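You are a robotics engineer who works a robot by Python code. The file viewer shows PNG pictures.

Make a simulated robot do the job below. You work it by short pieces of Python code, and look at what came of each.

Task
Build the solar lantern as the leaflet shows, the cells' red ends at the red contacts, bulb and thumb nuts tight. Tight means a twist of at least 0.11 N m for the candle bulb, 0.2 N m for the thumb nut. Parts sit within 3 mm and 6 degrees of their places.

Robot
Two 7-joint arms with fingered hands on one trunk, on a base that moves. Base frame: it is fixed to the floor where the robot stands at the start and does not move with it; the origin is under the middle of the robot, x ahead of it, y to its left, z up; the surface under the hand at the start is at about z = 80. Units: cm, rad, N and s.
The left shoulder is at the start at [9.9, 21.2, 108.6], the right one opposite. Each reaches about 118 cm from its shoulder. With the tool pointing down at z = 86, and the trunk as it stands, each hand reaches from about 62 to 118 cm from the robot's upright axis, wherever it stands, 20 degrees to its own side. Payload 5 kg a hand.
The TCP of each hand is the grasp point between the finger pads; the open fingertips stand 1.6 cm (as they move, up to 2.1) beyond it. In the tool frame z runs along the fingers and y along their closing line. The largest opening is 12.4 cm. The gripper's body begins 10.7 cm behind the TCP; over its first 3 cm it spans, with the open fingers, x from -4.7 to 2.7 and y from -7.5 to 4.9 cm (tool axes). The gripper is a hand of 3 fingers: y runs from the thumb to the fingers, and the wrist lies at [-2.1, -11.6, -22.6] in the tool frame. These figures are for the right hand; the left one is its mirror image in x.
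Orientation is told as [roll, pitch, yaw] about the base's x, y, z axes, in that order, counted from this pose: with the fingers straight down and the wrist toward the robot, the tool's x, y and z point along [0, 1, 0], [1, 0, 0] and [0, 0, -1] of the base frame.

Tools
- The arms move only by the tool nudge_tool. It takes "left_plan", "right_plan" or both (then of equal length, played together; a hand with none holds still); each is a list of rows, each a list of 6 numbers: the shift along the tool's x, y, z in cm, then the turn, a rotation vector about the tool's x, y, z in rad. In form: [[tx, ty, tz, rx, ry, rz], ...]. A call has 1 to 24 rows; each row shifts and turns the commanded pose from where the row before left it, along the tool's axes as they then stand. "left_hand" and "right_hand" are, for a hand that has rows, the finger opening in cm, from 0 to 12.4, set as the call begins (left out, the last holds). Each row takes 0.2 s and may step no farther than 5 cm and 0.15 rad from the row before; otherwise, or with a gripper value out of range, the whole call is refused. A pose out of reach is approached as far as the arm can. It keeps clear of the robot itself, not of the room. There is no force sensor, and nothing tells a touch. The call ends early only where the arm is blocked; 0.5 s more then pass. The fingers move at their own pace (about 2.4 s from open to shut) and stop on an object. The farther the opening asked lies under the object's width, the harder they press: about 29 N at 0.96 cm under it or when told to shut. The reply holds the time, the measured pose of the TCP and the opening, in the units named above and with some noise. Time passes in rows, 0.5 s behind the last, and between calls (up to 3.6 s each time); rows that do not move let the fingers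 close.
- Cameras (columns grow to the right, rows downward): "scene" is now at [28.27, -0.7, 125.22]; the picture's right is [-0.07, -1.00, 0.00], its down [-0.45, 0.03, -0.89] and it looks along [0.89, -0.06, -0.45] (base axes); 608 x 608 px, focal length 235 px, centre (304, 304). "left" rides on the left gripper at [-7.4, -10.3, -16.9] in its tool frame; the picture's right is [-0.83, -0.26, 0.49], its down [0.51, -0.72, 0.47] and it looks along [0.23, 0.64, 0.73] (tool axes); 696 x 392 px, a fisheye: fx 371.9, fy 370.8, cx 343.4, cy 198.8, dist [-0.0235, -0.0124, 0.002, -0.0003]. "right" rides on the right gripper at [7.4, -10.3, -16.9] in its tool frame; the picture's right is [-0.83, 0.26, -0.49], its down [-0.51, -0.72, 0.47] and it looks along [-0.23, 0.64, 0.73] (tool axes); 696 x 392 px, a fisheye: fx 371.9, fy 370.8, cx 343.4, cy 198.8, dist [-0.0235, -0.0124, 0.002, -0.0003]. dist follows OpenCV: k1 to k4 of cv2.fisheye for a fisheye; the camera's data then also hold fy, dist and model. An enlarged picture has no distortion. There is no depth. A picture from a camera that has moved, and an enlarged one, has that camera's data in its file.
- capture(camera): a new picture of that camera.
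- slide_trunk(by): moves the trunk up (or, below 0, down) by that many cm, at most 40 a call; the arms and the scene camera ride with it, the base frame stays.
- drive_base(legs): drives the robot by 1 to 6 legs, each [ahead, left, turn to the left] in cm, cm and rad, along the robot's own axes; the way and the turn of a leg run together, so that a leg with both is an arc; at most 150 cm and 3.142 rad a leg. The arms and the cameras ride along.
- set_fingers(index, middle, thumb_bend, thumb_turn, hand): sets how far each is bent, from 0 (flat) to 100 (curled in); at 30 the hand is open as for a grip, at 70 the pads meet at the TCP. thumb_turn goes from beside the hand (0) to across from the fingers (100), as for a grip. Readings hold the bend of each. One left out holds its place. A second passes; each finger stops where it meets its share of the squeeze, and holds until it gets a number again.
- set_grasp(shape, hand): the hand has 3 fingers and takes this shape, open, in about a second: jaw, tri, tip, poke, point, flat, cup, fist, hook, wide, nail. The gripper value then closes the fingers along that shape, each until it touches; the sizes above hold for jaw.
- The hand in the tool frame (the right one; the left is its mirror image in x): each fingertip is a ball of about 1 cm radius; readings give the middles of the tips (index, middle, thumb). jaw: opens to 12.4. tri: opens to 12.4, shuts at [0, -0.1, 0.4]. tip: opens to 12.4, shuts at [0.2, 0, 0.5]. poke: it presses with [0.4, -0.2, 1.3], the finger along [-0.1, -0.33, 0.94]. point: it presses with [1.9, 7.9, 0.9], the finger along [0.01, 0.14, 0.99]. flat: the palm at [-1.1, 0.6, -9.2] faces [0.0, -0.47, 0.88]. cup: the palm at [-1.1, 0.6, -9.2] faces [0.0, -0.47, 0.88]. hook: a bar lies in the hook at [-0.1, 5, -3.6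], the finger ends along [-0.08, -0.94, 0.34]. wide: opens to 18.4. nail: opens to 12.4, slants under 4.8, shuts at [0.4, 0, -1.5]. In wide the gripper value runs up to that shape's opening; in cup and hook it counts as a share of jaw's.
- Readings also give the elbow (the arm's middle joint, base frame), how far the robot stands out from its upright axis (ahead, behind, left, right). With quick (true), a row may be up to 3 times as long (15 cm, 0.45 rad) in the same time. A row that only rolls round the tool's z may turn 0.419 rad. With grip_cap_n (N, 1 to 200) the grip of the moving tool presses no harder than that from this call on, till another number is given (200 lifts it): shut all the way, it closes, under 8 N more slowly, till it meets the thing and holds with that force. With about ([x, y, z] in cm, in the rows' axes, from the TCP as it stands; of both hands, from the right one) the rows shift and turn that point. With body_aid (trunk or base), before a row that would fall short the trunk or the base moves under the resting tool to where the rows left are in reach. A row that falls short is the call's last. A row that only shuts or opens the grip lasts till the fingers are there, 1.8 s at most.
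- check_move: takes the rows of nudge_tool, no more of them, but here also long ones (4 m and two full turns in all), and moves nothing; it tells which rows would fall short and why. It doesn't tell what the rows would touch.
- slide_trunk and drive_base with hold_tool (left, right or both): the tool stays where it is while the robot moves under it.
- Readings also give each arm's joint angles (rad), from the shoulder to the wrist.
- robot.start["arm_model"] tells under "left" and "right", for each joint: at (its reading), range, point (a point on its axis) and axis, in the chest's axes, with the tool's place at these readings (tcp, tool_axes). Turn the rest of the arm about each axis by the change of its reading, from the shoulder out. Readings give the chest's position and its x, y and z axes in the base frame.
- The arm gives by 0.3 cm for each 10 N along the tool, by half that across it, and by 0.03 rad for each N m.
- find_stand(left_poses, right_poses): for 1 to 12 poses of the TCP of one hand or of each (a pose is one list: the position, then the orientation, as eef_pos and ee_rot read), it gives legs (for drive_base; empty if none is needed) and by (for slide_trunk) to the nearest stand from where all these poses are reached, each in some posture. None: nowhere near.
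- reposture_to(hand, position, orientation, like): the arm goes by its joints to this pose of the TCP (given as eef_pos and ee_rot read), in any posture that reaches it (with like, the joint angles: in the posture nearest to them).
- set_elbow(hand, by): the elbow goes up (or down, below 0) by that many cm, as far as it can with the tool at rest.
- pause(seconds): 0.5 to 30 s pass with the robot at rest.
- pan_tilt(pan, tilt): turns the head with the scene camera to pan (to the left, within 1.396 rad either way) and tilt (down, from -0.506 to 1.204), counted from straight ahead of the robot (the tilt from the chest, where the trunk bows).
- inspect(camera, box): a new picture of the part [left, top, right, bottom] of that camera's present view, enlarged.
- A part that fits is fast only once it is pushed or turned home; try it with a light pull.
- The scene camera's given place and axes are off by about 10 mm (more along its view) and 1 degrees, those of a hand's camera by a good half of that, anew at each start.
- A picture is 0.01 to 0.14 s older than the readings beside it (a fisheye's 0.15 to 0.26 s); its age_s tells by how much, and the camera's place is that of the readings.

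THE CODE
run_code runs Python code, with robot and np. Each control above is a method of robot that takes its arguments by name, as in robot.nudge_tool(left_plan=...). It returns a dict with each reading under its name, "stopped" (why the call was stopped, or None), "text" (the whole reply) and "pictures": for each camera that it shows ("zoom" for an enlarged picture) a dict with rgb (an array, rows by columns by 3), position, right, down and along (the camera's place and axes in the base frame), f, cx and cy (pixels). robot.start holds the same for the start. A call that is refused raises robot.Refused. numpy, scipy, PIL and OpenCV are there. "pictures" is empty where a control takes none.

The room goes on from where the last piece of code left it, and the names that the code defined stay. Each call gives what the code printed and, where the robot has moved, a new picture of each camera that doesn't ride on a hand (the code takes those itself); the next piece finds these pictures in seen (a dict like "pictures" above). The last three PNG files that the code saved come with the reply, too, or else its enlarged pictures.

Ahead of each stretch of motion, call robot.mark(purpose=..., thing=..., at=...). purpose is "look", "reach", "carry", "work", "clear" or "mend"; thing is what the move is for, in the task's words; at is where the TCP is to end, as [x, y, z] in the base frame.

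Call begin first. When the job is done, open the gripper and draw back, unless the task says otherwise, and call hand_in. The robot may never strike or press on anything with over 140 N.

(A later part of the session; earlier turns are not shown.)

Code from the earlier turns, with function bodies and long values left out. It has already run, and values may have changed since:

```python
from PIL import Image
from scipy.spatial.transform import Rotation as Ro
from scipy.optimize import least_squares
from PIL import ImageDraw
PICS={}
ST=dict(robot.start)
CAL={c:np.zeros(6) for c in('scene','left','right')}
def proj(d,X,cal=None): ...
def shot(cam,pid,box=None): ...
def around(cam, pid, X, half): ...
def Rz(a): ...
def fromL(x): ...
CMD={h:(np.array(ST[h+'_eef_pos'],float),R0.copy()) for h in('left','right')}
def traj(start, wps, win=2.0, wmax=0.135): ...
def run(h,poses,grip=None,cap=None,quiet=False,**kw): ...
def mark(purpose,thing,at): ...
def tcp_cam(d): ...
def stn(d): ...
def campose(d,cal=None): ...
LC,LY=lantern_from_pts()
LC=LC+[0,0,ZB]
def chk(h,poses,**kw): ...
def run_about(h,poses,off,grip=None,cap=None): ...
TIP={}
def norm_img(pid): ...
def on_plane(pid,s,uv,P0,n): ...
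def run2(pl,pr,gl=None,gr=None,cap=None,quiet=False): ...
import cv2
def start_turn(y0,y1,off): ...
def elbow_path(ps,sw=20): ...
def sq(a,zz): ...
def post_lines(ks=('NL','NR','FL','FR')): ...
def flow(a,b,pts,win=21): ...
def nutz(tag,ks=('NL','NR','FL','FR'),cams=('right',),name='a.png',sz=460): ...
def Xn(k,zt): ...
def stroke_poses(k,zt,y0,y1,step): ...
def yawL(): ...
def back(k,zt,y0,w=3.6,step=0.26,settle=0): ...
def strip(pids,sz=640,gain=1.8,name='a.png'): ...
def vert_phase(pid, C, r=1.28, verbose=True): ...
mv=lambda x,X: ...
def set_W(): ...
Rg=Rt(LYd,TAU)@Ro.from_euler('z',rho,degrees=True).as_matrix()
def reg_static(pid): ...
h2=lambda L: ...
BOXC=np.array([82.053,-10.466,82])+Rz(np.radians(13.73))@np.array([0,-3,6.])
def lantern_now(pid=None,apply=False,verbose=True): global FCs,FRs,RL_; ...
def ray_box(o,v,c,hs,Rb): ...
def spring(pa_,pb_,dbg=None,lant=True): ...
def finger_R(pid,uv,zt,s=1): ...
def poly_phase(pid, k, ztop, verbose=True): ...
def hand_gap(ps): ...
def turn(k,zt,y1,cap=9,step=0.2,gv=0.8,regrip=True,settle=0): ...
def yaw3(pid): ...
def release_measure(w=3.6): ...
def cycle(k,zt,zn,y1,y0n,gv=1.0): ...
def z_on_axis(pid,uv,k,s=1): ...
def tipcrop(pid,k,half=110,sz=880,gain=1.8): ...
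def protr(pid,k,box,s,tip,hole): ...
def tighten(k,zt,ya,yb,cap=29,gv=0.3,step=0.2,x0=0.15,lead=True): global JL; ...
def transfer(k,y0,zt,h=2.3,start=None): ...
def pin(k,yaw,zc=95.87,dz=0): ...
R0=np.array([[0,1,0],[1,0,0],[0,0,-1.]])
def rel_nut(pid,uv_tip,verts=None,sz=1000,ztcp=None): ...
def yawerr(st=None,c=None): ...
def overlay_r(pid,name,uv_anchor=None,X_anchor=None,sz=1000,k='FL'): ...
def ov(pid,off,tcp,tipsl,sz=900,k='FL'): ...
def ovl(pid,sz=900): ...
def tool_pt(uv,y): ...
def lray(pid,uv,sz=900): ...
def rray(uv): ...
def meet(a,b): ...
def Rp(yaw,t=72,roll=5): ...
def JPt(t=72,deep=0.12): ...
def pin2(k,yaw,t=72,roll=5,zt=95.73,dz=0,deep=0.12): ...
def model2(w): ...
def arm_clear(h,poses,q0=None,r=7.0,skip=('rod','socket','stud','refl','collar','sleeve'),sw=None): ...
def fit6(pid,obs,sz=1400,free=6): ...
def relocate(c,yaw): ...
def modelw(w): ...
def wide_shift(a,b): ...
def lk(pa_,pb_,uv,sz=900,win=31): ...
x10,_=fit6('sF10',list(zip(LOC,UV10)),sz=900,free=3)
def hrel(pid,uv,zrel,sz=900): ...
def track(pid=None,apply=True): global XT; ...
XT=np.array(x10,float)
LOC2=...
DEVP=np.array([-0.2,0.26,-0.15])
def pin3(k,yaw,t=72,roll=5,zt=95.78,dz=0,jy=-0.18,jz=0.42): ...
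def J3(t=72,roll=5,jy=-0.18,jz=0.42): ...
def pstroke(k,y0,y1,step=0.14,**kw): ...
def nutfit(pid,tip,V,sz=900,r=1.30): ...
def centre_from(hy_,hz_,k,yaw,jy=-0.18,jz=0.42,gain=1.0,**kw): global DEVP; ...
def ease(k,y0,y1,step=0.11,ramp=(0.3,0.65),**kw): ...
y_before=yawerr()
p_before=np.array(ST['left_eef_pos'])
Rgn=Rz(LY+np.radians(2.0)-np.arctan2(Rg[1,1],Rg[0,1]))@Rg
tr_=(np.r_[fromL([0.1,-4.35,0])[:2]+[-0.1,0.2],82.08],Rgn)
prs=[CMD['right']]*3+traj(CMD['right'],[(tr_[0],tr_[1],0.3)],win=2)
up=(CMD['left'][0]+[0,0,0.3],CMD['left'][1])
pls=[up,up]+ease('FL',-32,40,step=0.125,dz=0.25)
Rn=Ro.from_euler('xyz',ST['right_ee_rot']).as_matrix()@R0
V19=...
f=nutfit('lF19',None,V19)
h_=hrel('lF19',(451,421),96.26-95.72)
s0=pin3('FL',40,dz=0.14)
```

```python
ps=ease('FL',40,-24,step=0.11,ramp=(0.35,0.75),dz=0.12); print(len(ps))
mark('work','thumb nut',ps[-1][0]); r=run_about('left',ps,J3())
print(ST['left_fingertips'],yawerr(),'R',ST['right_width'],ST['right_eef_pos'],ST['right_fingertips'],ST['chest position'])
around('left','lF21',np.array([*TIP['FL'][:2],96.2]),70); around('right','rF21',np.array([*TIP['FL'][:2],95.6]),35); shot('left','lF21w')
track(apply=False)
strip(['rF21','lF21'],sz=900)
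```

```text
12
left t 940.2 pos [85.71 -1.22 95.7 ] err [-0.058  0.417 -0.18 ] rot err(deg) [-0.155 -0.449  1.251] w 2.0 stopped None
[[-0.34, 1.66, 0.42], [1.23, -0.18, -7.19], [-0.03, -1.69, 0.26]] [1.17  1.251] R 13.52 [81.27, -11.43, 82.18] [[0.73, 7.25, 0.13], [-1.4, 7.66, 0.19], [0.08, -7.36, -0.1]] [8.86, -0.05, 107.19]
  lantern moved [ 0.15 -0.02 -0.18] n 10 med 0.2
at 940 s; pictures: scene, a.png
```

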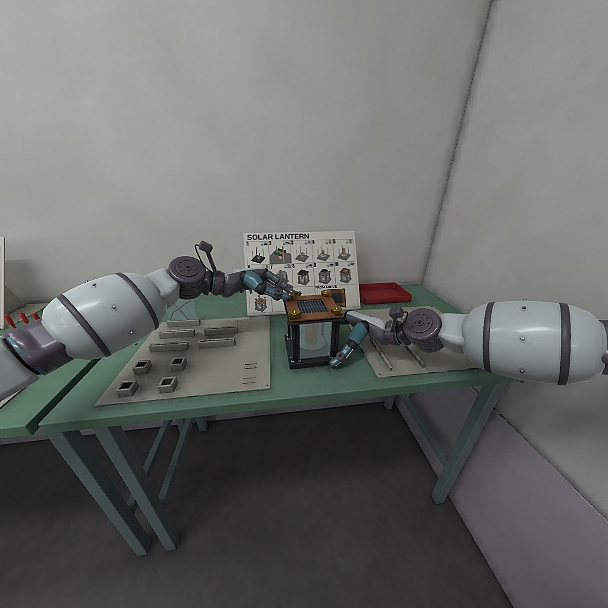

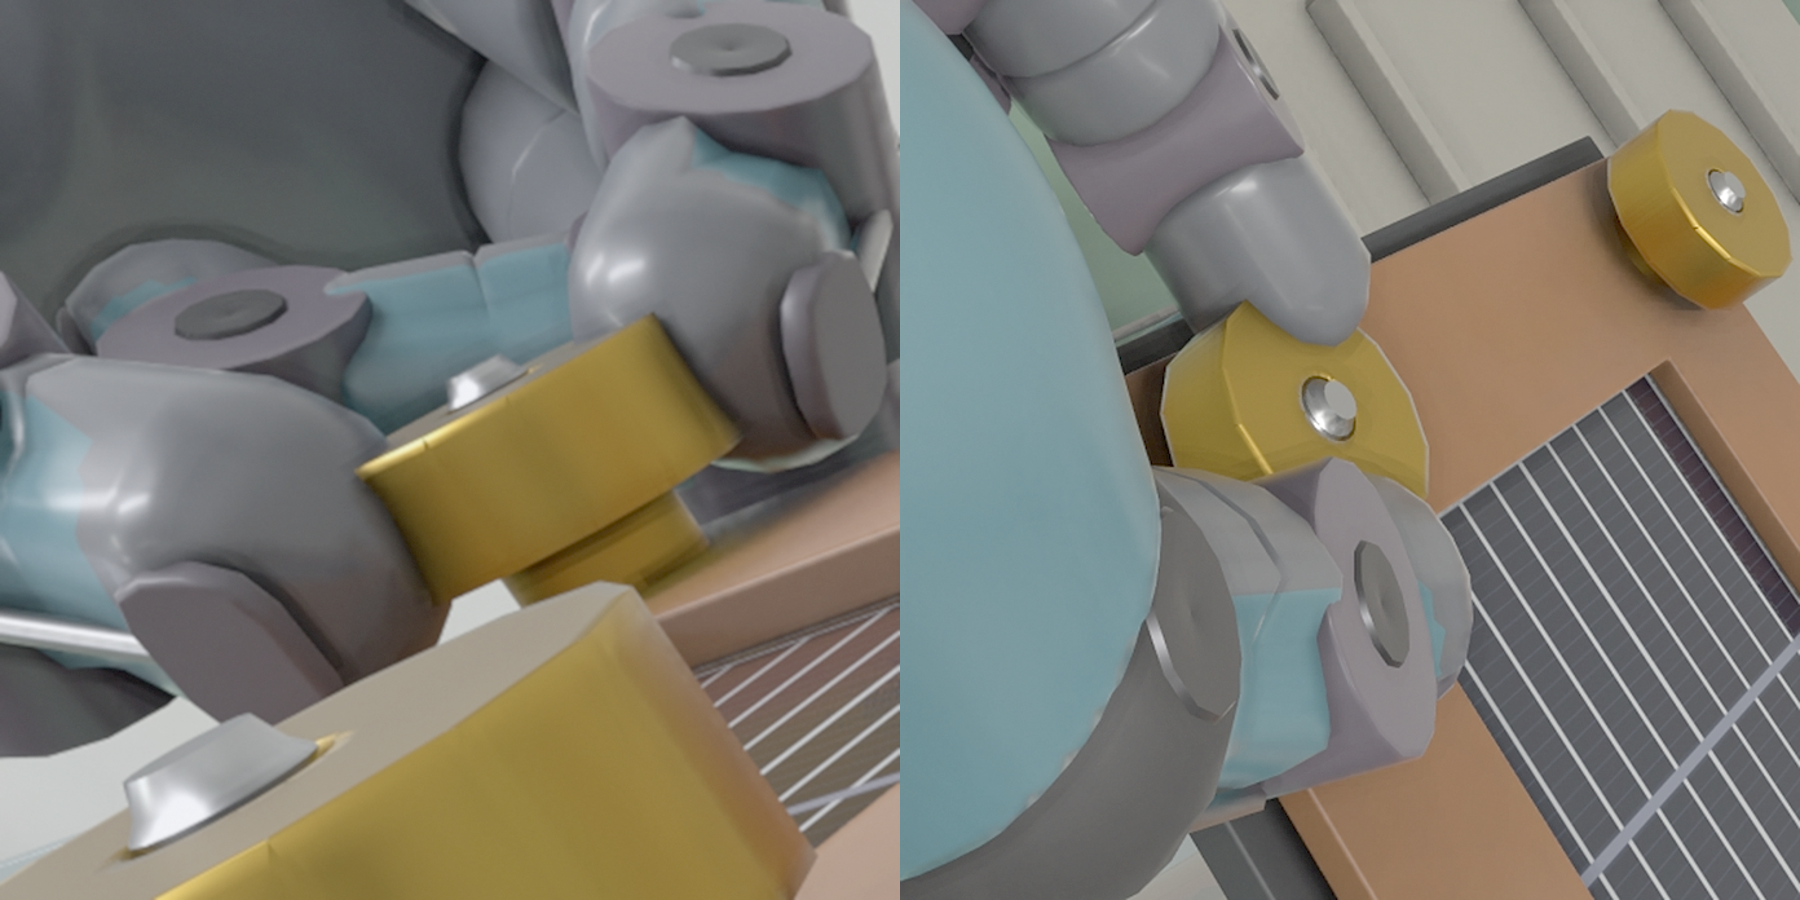

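```python
def let_go(k,pw,n=3):
    y_b=yawerr(); p_b=np.array(ST['left_eef_pos'])
    mark('work','thumb nut',CMD['left'][0]); r=run('left',[CMD['left']]*n,grip=3.9)
    print('  tips',ST['left_fingertips'],'readings twist',((y_b-yawerr())/1.72).round(2),'shift',(np.array(ST['left_eef_pos'])-p_b).round(2))
    b='lw%d'%len(PICS); shot('left',b); return spring(pw,b)
let_go('FL','lF21w')
around('left','lF22',np.array([*TIP['FL'][:2],96.2]),70); around('right','rF22',np.array([*TIP['FL'][:2],95.6]),35)
track('sF22'); print('R',ST['right_width'],ST['right_eef_pos'],ST['right_fingertips'],ST['chest position'])
strip(['rF22','lF22'],sz=900)
```

```text
left t 942.0 pos [85.44 -1.39 95.76] err [-0.328  0.247 -0.12 ] rot err(deg) [-0.215 -0.298  0.916] w 3.73 stopped None
  tips [[-0.1, 2.93, 0.5], [1.4, -0.43, -5.68], [0.08, -3.06, 0.38]] readings twist [0.18 0.19] shift [-0.27 -0.17  0.06]
  spring n 222 TCP shift [-0.089 -0.109  0.004] rot deg [-0.012  0.151 -0.3  ] sd 0.015 med 0.064 => twist 0.174 Nm
  lantern moved [ 0.14 -0.   -0.09] n 10 med 0.18
R 13.47 [81.33, -11.51, 82.15] [[0.73, 7.25, 0.13], [-1.4, 7.66, 0.19], [0.15, -7.46, -0.01]] [8.85, -0.07, 107.19]
at 942 s; pictures: scene, a.png
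```

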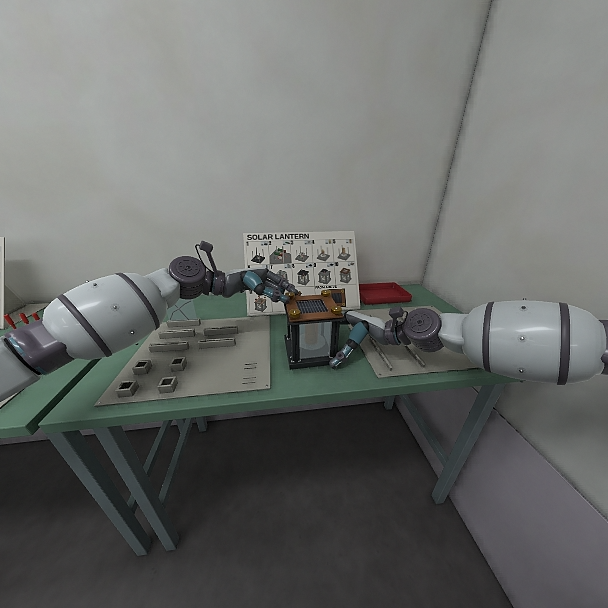

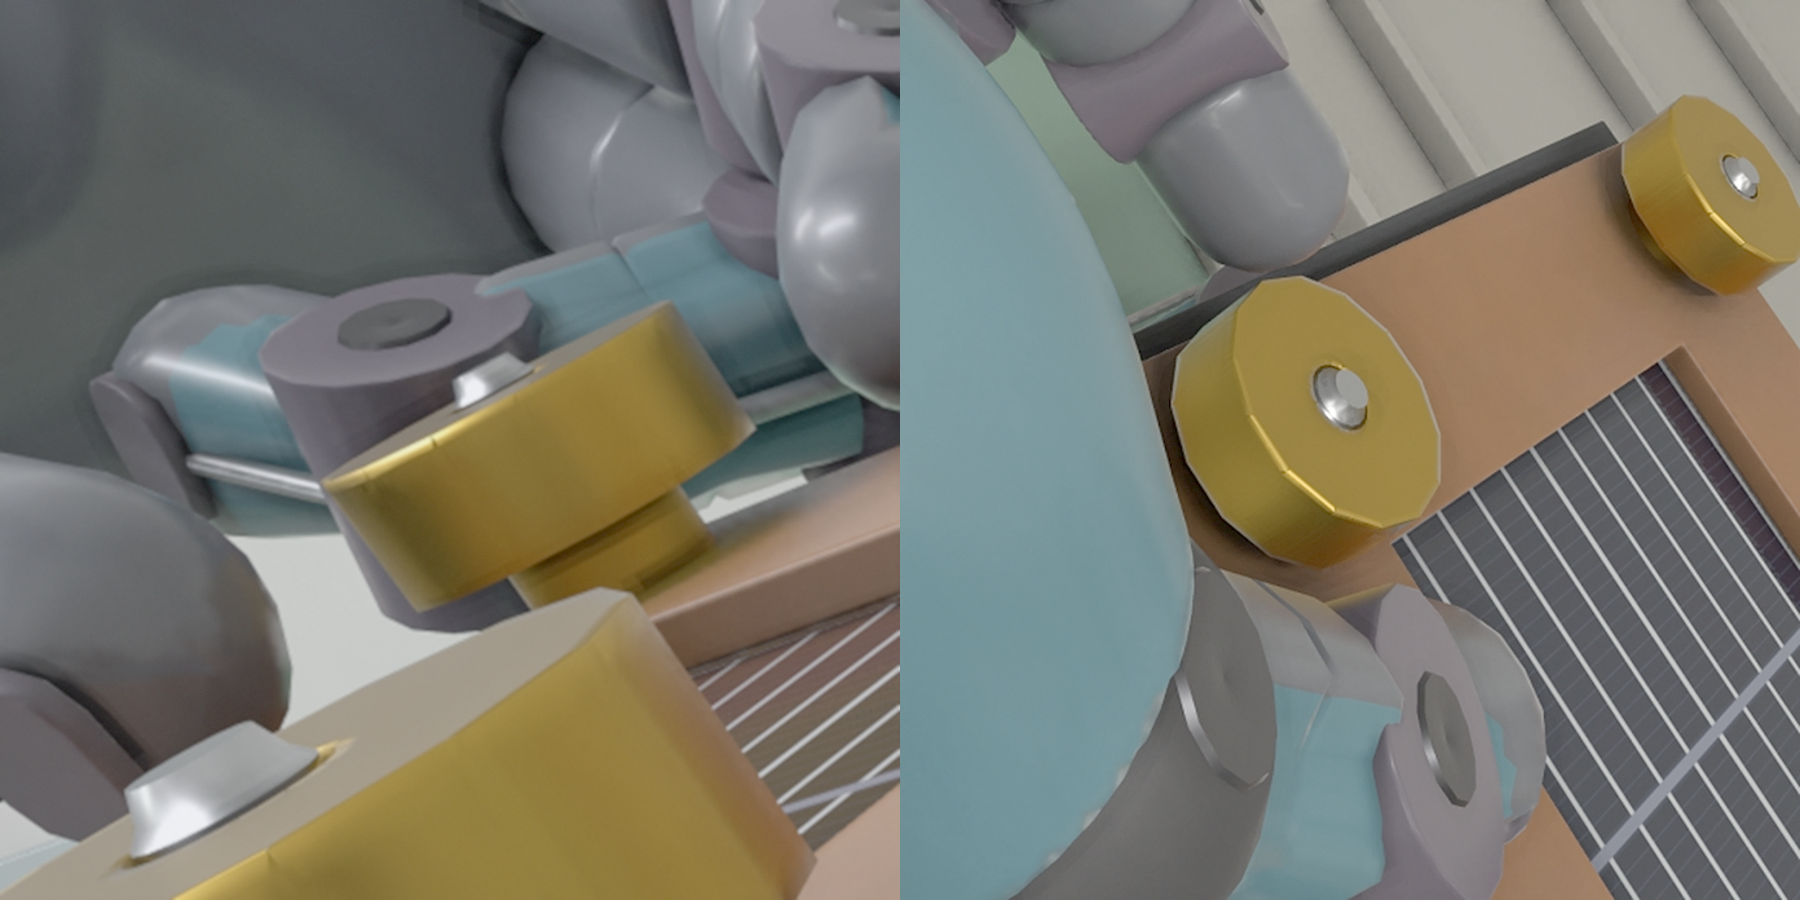

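```python
def crops(pids,box=(290,290,510,560),z=2.6,name='a.png',gain=1.8,sz=900):
    ims=[]
    for p in pids:
        a=(255*(PICS[p]['rgb']/255.)**(1/gain)).astype(np.uint8); s=a.shape[1]/sz
        im=Image.fromarray(a).resize((int((box[2]-box[0])*z),int((box[3]-box[1])*z)),Image.LANCZOS,box=[b*s for b in box]); ImageDraw.Draw(im).text((4,4),p,fill=(255,255,255)); ims.append(np.array(im))
    Image.fromarray(np.hstack(ims)).save(name)
crops(['lF11','lF12','lF13'],name='a.png'); crops(['lF20','lF21','lF22'],name='b.png')
```

```text
at 942 s; pictures: a.png, b.png
```

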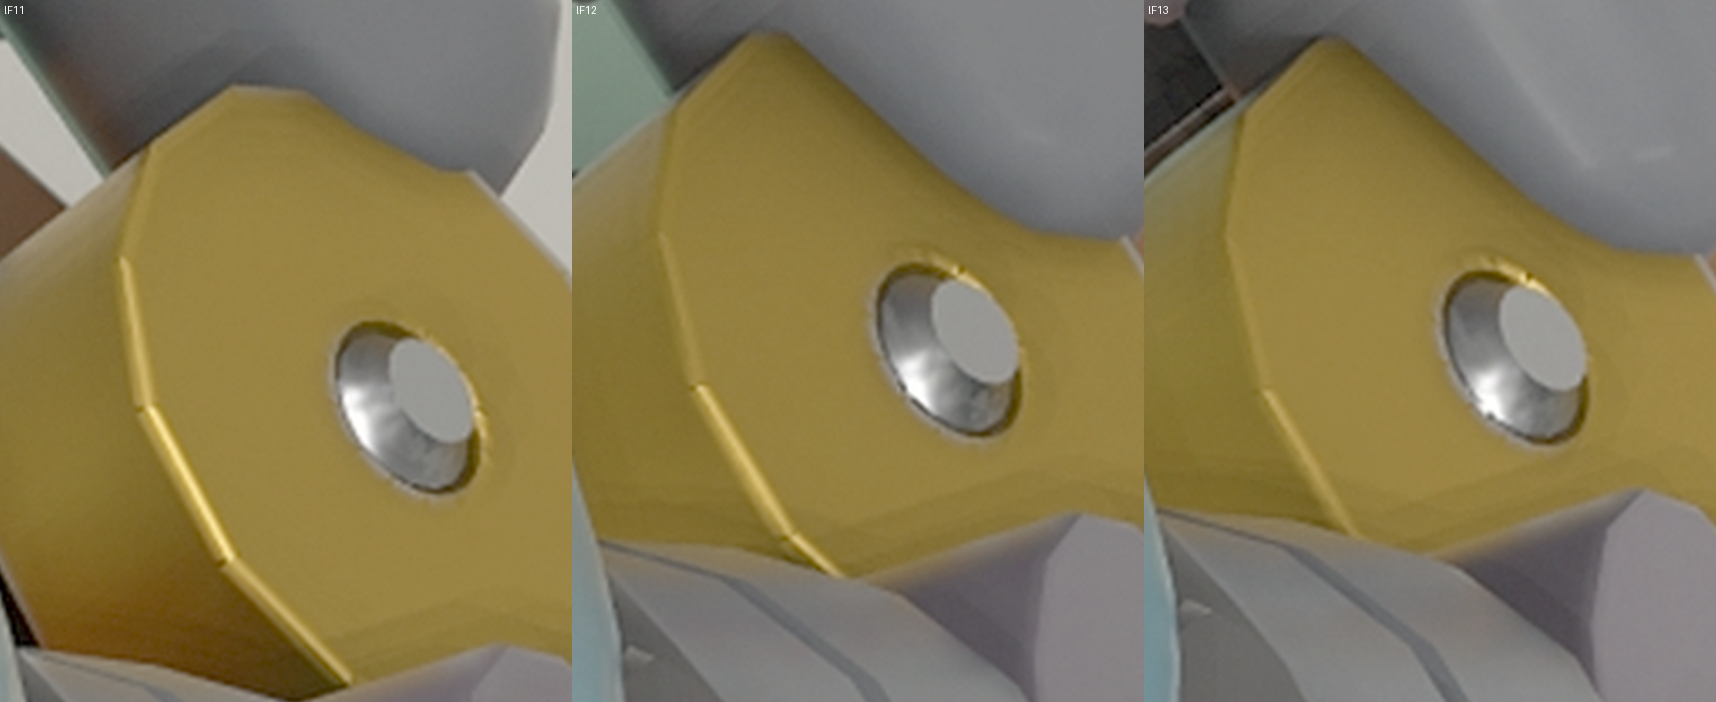

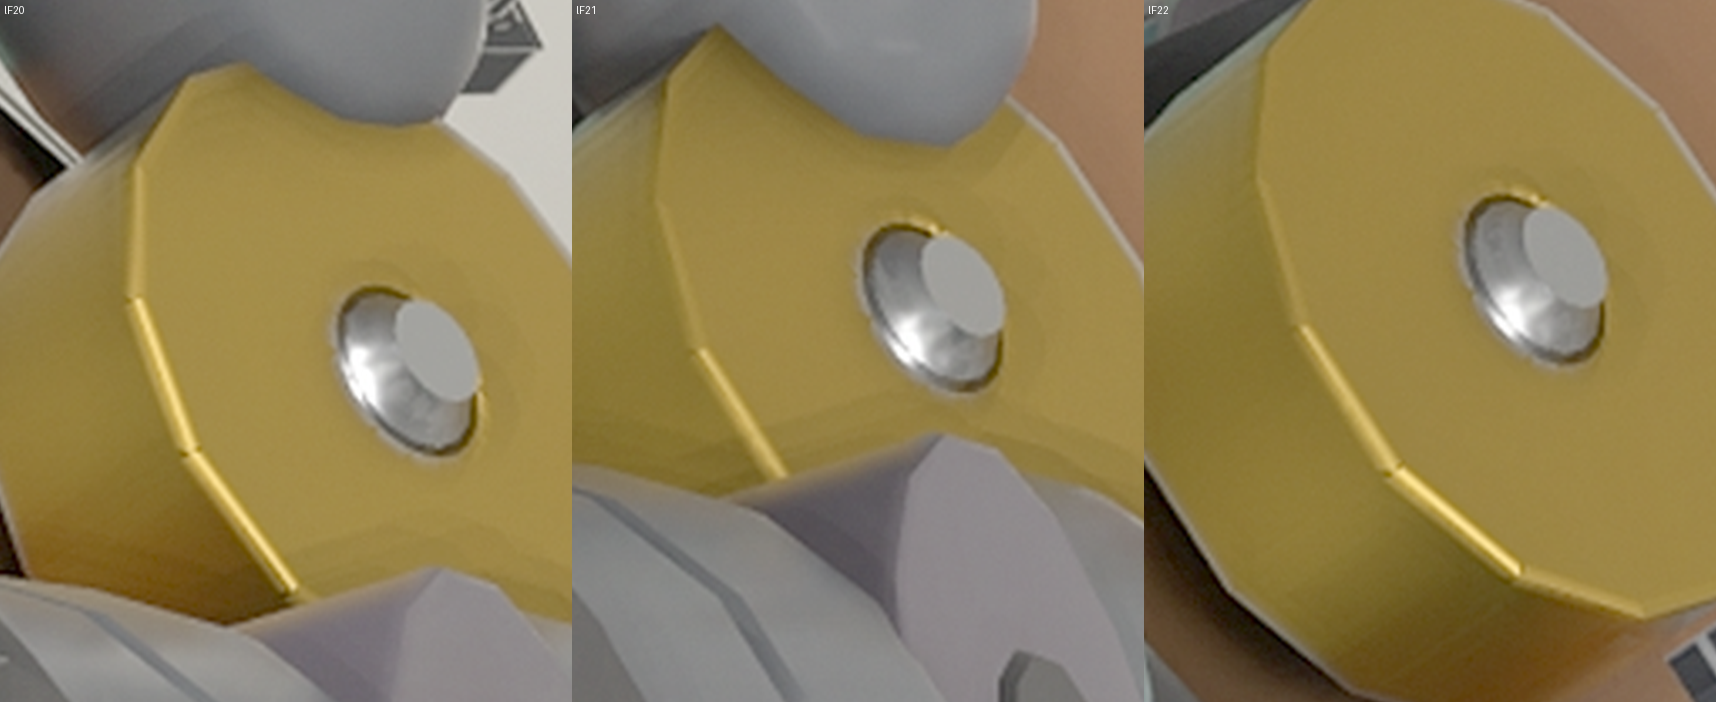

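```python
from scipy.ndimage import map_coordinates,gaussian_filter
def prot(pid,tip,sz=900,dbg=None,cam='left'):
    # height of the rod's flat over the rim of the nut's hole, from two fitted circles
    d=PICS[pid]; key=stn(d); sv=CAL.pop(key,None); p,R=tcp_cam(d); s=sz/d['rgb'].shape[1]; o=campose(d)[0]
    X0=on_plane(pid,s,tip,p+np.array([0,0,0.55]),np.array([0,0,1.]))
    rgb=d['rgb'].astype(float)+1; ye=gaussian_filter((rgb[...,0]-rgb[...,2])/(rgb[...,0]+rgb[...,2]),0.6); L=gaussian_filter(np.log(rgb.mean(2)),0.6)
    a=np.linspace(0,2*np.pi,72,endpoint=False); U=np.c_[np.cos(a),np.sin(a),0*a]; v=(X0-o)[:2]; v/=np.linalg.norm(v); far=U[:,:2]@v
    def S(I,X): q=proj(d,X)-0.5; return map_coordinates(I,[q[...,1],q[...,0]],order=3)
    rr=np.linspace(-0.06,0.06,25)
    # flat: uniform grey; edge = where the colour leaves the flat's colour
    c0=np.array([S(rgb[...,i],X0[None])[0] for i in range(3)]); D=gaussian_filter(np.linalg.norm(np.log(rgb/c0),axis=2),0.5)
    C=X0.copy(); r=0.18
    for it in range(4):
        P=C+(r+rr)[None,:,None]*U[:,None,:]; I=S(D,P); g=np.gradient(I,axis=1); j=g[:,3:-3].argmax(1)+3; w=g[np.arange(72),j]
        e=np.array([ (g[i,j[i]-3:j[i]+4].clip(0)**2@rr[j[i]-3:j[i]+4])/((g[i,j[i]-3:j[i]+4].clip(0)**2).sum()+1e-12) for i in range(72)])
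        q=least_squares(lambda x:(U[:,:2]@x[:2]+x[2]-e)*np.minimum(w/np.median(w),1),[0,0,0],loss='cauchy',f_scale=0.005).x; C[:2]+=q[:2]; r+=q[2]
    # hole: dark ring's outer edge (dark -> bright brass)
    H=C-np.array([0,0,0.14]); rh=0.315; m=(far<0.55)
    ray_=C-o
    for it in range(4):
        P=H+(rh+rr)[None,:,None]*U[:,None,:]; I=S(L,P); g=np.gradient(I,axis=1); j=g[:,3:-3].argmax(1)+3; w=g[np.arange(72),j]
        e=np.array([ (g[i,j[i]-3:j[i]+4].clip(0)**2@rr[j[i]-3:j[i]+4])/((g[i,j[i]-3:j[i]+4].clip(0)**2).sum()+1e-12) for i in range(72)])
        f=least_squares(lambda x:((U[:,:2]@x[:2]+x[2]-e)*np.minimum(w/np.median(w),1))[m],[0,0,0],loss='cauchy',f_scale=0.005); q=f.x; H[:2]+=q[:2]; rh+=q[2]
    dd=(H-C)[:2]; al=dd@v; cr=dd@np.array([-v[1],v[0]]); k=-ray_[2]/np.linalg.norm(ray_[:2]); out=0.14+(-al)*k
    if dbg is not None:
        z=8; c=proj(d,C); b=[c[0]-36,c[1]-33,c[0]+30,c[1]+39]; im=Image.fromarray((255*(d['rgb']/255.)**(1/1.8)).astype(np.uint8)).resize((66*z,72*z),Image.LANCZOS,box=b); dr=ImageDraw.Draw(im)
        for Q,col in((C+r*U,(255,0,0)),((H+rh*U)[m],(0,255,255))):
            for u in (proj(d,Q)-b[:2])*z: dr.ellipse([u[0]-1,u[1]-1,u[0]+1,u[1]+1],fill=col)
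        dr.text((4,4),pid,fill=(255,255,255)); dbg.append(np.array(im))
    if sv is not None: CAL[key]=sv
    return np.round([out,cr,r,rh,out+(rh-0.315)*k*0.8],4)
dbg=[]
for pid,tp in [('lF10',(472,431)),('lF11',(457,438)),('lF12',(444,417)),('lF13',(444,420)),('lF14',(440,402)),('lF15',(428,412)),('lF16',(463,413)),('lF17',(428,440)),('lF18',(430,441)),('lF19',(451,421)),('lF20',(457,425)),('lF21',(441,400)),('lF22',(451,388))]:
    print(pid,prot(pid,tp,dbg=dbg))
Image.fromarray(np.vstack([np.hstack([dbg[i] for i in (0,4,6)]),np.hstack([dbg[i] for i in (8,9,12)])])).save('a.png')
```

```text
lF10 [0.137 0.    0.208 0.335 0.148]
lF11 [0.137 0.002 0.209 0.335 0.149]
lF12 [ 0.145 -0.002  0.207  0.335  0.157]
lF13 [ 0.149 -0.001  0.205  0.335  0.161]
lF14 [ 0.148 -0.001  0.205  0.335  0.16 ]
lF15 [0.149 0.001 0.205 0.338 0.163]
lF16 [0.149 0.001 0.205 0.337 0.162]
lF17 [ 0.157 -0.001  0.203  0.334  0.168]
lF18 [ 0.16  -0.002  0.204  0.336  0.172]
lF19 [0.149 0.001 0.2   0.33  0.158]
lF20 [0.156 0.001 0.202 0.332 0.166]
lF21 [ 0.166 -0.002  0.203  0.333  0.176]
lF22 [ 0.166 -0.001  0.202  0.333  0.176]
at 942 s; pictures: a.png
```

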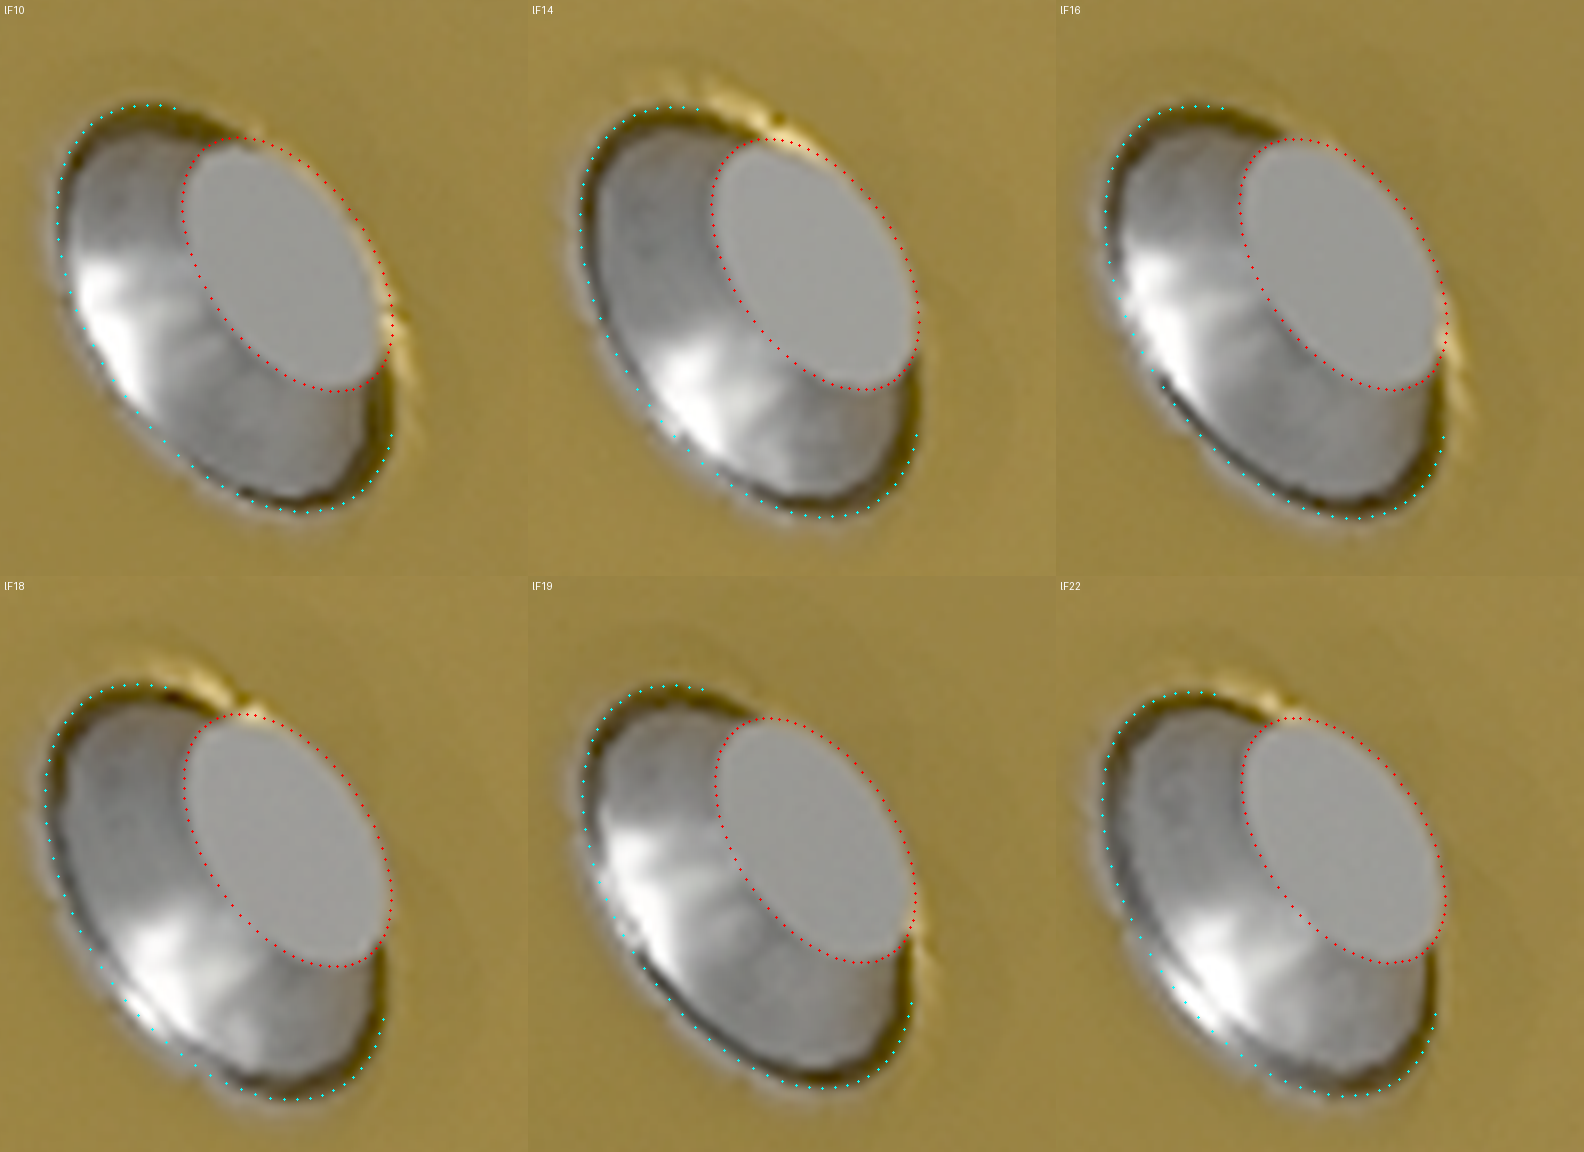

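```python
V22=[(407,279),(366,283),(338,311),(334,359),(350,415),(386,471),(436,510),(482,527),(521,517),(540,484),(541,432),(521,375),(488,332),(446,296)]
print(nutfit('lF22',None,V22),hrel('lF22',(451,388),96.26-95.71))
print('model rel',(lambda p,R:((TIP['FL']-DEVP-p)[:2]@R[:2,1]/np.linalg.norm(R[:2,1]),(TIP['FL']-DEVP-p)[:2]@R[:2,2]/np.linalg.norm(R[:2,2])))(*CMD['left']))
KW=dict(jy=-0.1,jz=0.29)
ps=ease('FL',-24,32,step=0.12,ramp=(0.35,0.75),dz=0.17,**KW); ps[-1]=pin3('FL',32,dz=0.13,**KW)
mark('work','thumb nut',ps[-1][0]); r=run_about('left',ps,J3(**KW))
print(ST['left_fingertips'],yawerr(),'R',ST['right_width'],ST['right_eef_pos'],ST['right_fingertips'],ST['chest position'])
track()
around('left','lF23',np.array([*TIP['FL'][:2],96.2]),70)
strip(['lF23'],sz=900)
```

```text
{'hy': np.float64(0.03), 'hz': np.float64(0.36), 'tcpz': np.float64(95.86), 'phase': np.float64(8.5), 'q': np.float64(0.96)} (array([-0.07,  0.16,  0.55]), array([ 2.93,  0.43, -0.3 ]), array([-3.06,  0.42,  0.06]))
model rel (np.float64(-0.04914188707667144), np.float64(0.36060190638739603))
left t 944.9 pos [85.42 -1.56 95.72] err [-0.096  0.085 -0.17 ] rot err(deg) [-0.136 -0.037  0.728] w 3.73 stopped None
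[[-0.1, 2.93, 0.5], [1.4, -0.43, -5.68], [0.08, -3.06, 0.38]] [0.603 0.728] R 12.86 [81.4, -11.44, 82.19] [[0.64, 7.34, 0.22], [-1.49, 7.14, 0.46], [0.15, -7.46, -0.01]] [8.86, -0.03, 107.32]
  lantern moved [-0.1   0.09  0.37] n 10 med 0.18
at 945 s; pictures: scene, a.png
```

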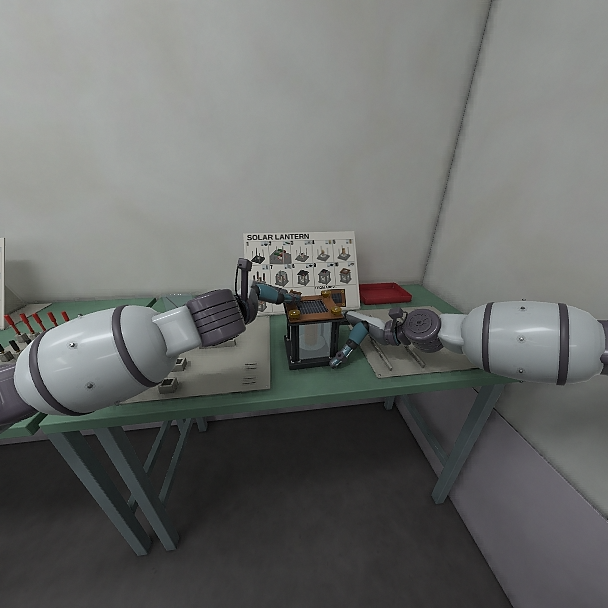

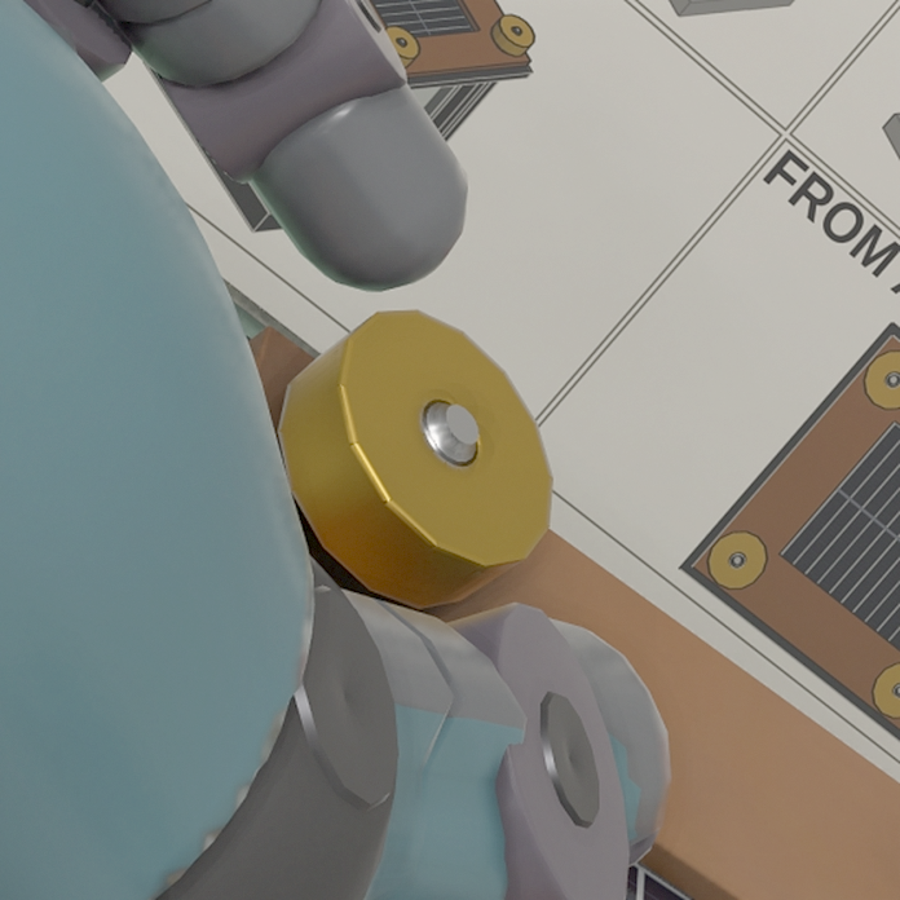

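```python
V23=[(417,311),(377,312),(348,340),(341,386),(353,443),(387,500),(436,545),(485,565),(526,559),(549,528),(552,477),(535,418),(501,364),(459,328)]
f=nutfit('lF23',None,V23); h_=hrel('lF23',(462,421),96.26-95.73); print(f,h_,prot('lF23',(462,421)))
centre_from((f['hy']+h_[0][0])/2,(f['hz']+h_[0][1])/2,'FL',32,gain=0.7)
s0=pin3('FL',32,dz=0.13,**KW); print(s0[0]-CMD['left'][0])
ps=[s0]*5+[pin3('FL',32,dz=0.11,roll=6.5,**KW),pin3('FL',32,dz=0.10,roll=8,**KW)]
mark('work','thumb nut',s0[0]); r=run('left',ps,grip=0.4,cap=18)
print(ST['left_fingertips'],yawerr(),ST['right_fingertips'])
around('left','lF24',np.array([*TIP['FL'][:2],96.2]),70); around('right','rF24',np.array([*TIP['FL'][:2],95.6]),35)
strip(['rF24','lF24'],sz=900)
```

```text
{'hy': np.float64(-0.19), 'hz': np.float64(0.11), 'tcpz': np.float64(95.8), 'phase': np.float64(9.7), 'q': np.float64(0.95)} (array([-0.21,  0.03,  0.53]), array([ 2.93,  0.42, -0.31]), array([-3.05,  0.42,  0.07])) [0.167 0.001 0.201 0.332 0.177]
  DEVP [-0.2   0.34] -> [-0.14  0.32]
[-0.178  0.134  0.   ]
left t 946.8 pos [85.32 -1.15 95.8 ] err [-0.024  0.359  0.036] rot err(deg) [-0.145 -0.339  1.216] w 1.94 stopped None
[[-0.28, 1.63, 0.32], [1.24, -0.38, -6.71], [0.09, -1.73, 0.19]] [1.359 1.216] [[0.67, 7.27, 0.18], [-1.58, 7.34, 0.4], [0.07, -7.31, 0.1]]
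at 947 s; pictures: scene, a.png
```

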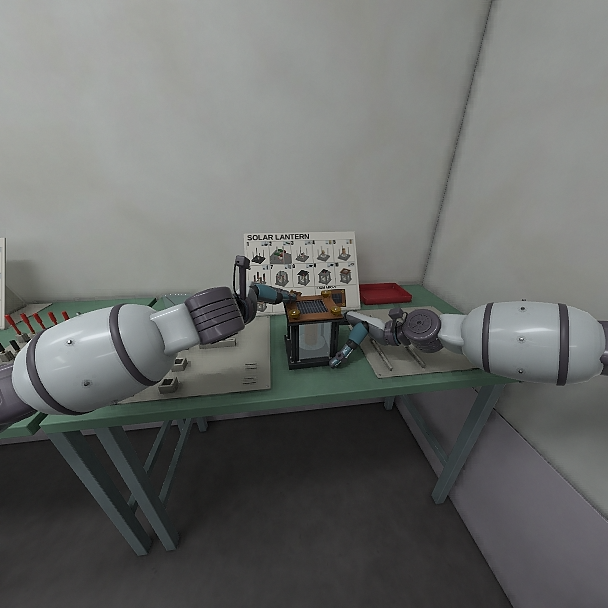

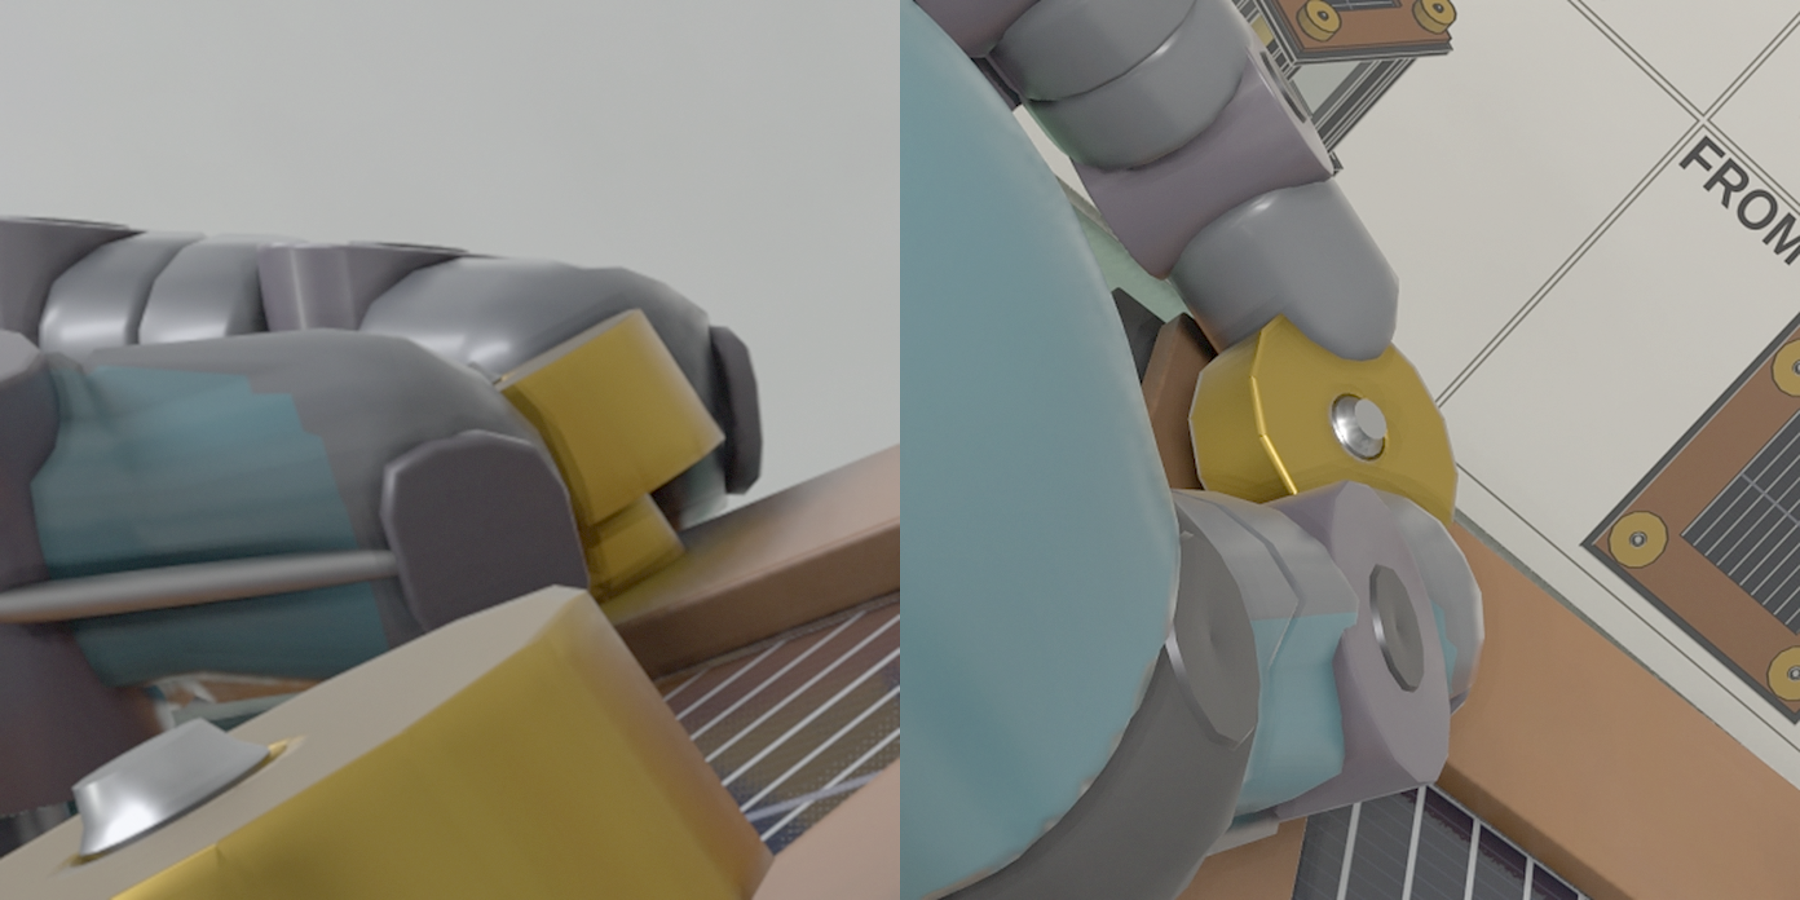

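```python
KS=dict(roll=7.5,**KW)
ps=[pin3('FL',32,dz=0.12,**KS)]*2+ease('FL',32,-7,step=0.12,ramp=(0.4,),dz=0.12,**KS); print(len(ps))
mark('work','thumb nut',ps[-1][0]); r=run_about('left',ps,J3(**KS),cap=29)
print(ST['left_fingertips'],yawerr(),'R',ST['right_width'],ST['right_eef_pos'],ST['right_fingertips'],ST['chest position'])
around('left','lF25',np.array([*TIP['FL'][:2],96.2]),70); around('right','rF25',np.array([*TIP['FL'][:2],95.6]),35); shot('left','lF25w')
track(apply=False)
strip(['rF25','lF25'],sz=900)
```

```text
9
left t 949.4 pos [85.73 -0.65 95.99] err [0.185 0.891 0.19 ] rot err(deg) [-0.389 -0.241  1.833] w 1.06 stopped None
[[-0.29, 1.82, 0.62], [1.16, -0.12, -6.46], [-0.02, -1.88, 0.46]] [1.821 1.833] R 13.21 [81.58, -11.59, 82.05] [[0.48, 7.71, 0.1], [-1.5, 7.28, 0.37], [0.06, -7.71, -0.02]] [8.9, 0.07, 107.25]
  lantern moved [ 0.37 -0.27 -4.35] n 9 med 0.55
at 949 s; pictures: scene, a.png
```

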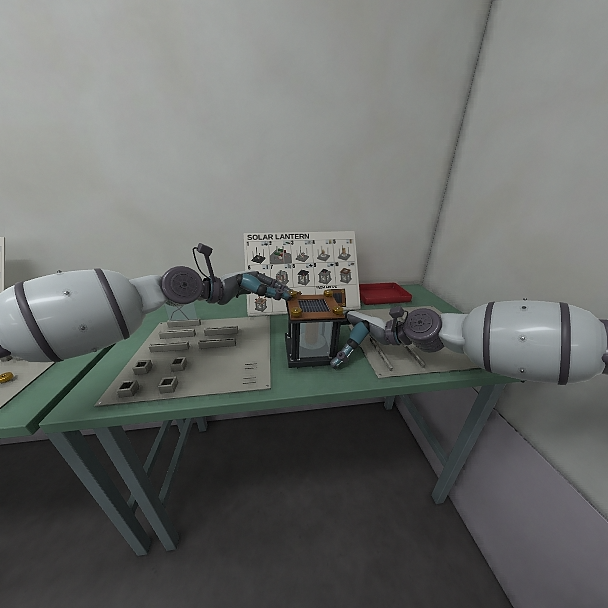

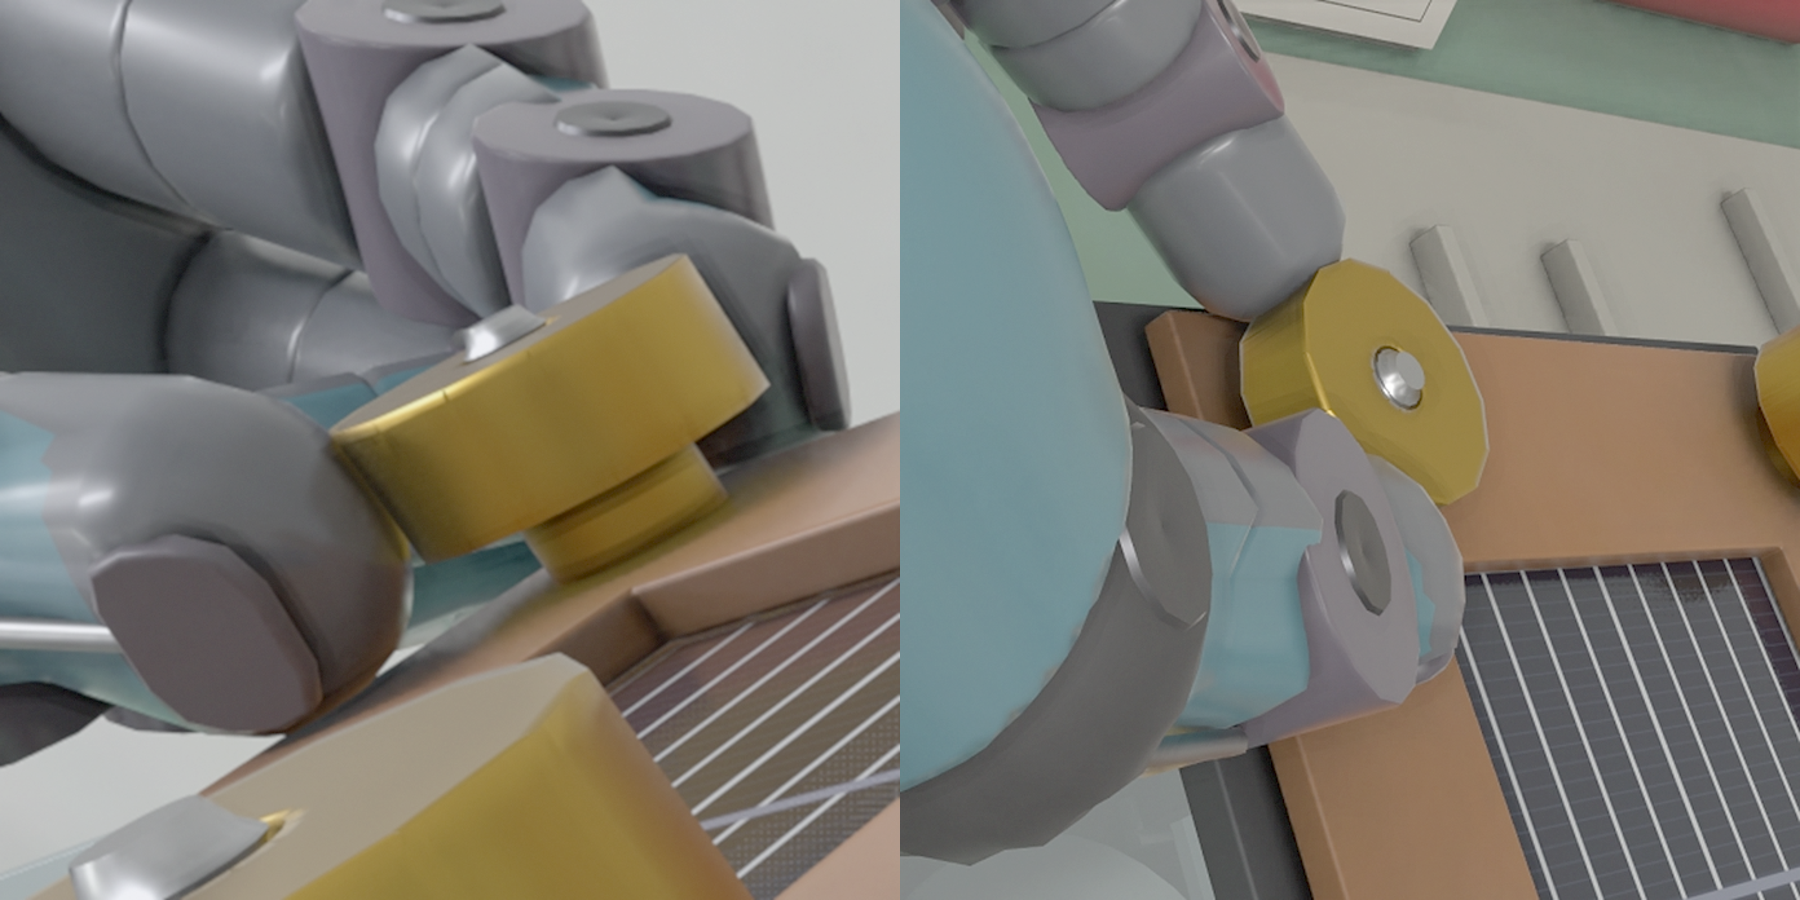

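```python
def track6(pid):
    reg_static(pid); A=norm_img('sF10'); B=norm_img(pid); Xl=np.array(LOC2,float)
    def P(x,pid): 
        R=Ro.from_rotvec(np.radians([x[4],x[5],0])).as_matrix()@Rz(np.radians(x[2])); return proj(pid,np.array([x[0],x[1],80.25+x[3]])+Xl@R.T)
    f=P(np.r_[x10,0,0,0],'sF10'); x=np.r_[XT,0,0,0]
    for it in range(3):
        g=(P(x,pid)-0.5).astype(np.float32).reshape(-1,1,2)
        g,st,er=cv2.calcOpticalFlowPyrLK(A,B,(f-0.5).astype(np.float32).reshape(-1,1,2),g,winSize=(25,25),maxLevel=2,flags=cv2.OPTFLOW_USE_INITIAL_FLOW); g=g[:,0]+0.5; m=(st[:,0]==1)&(er[:,0]<14)
        q=least_squares(lambda x:np.r_[(P(x,pid)-g)[m].ravel(),3*(x[3]-0.118*(abs(x[4])+abs(x[5])))/0.1],x+1e-3,loss='cauchy',f_scale=0.7); x=q.x
    print('  pose change',(x-np.r_[XT,0,0,0]).round(2),'n',m.sum(),'med',np.median(np.abs(q.fun)).round(2)); return x
around('scene','sF25',BOXC,48); track6('sF25'); track6('sF22')
print(prot('lF25',(510,371)),hrel('lF25',(510,371),0.45))
strip(['sF22','sF25'],sz=900)
```

```text
pose change [ 0.09  0.08 -1.87  0.25  2.1  -0.07] n 11 med 0.13
  pose change [ 0.09 -0.08 -0.32  0.01  0.04 -0.06] n 10 med 0.18
[0.165 0.002 0.203 0.337 0.177] (array([0.3 , 1.96, 0.45]), array([ 1.84,  0.61, -0.14]), array([-1.86,  0.52,  0.12]))
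at 949 s; pictures: a.png
```

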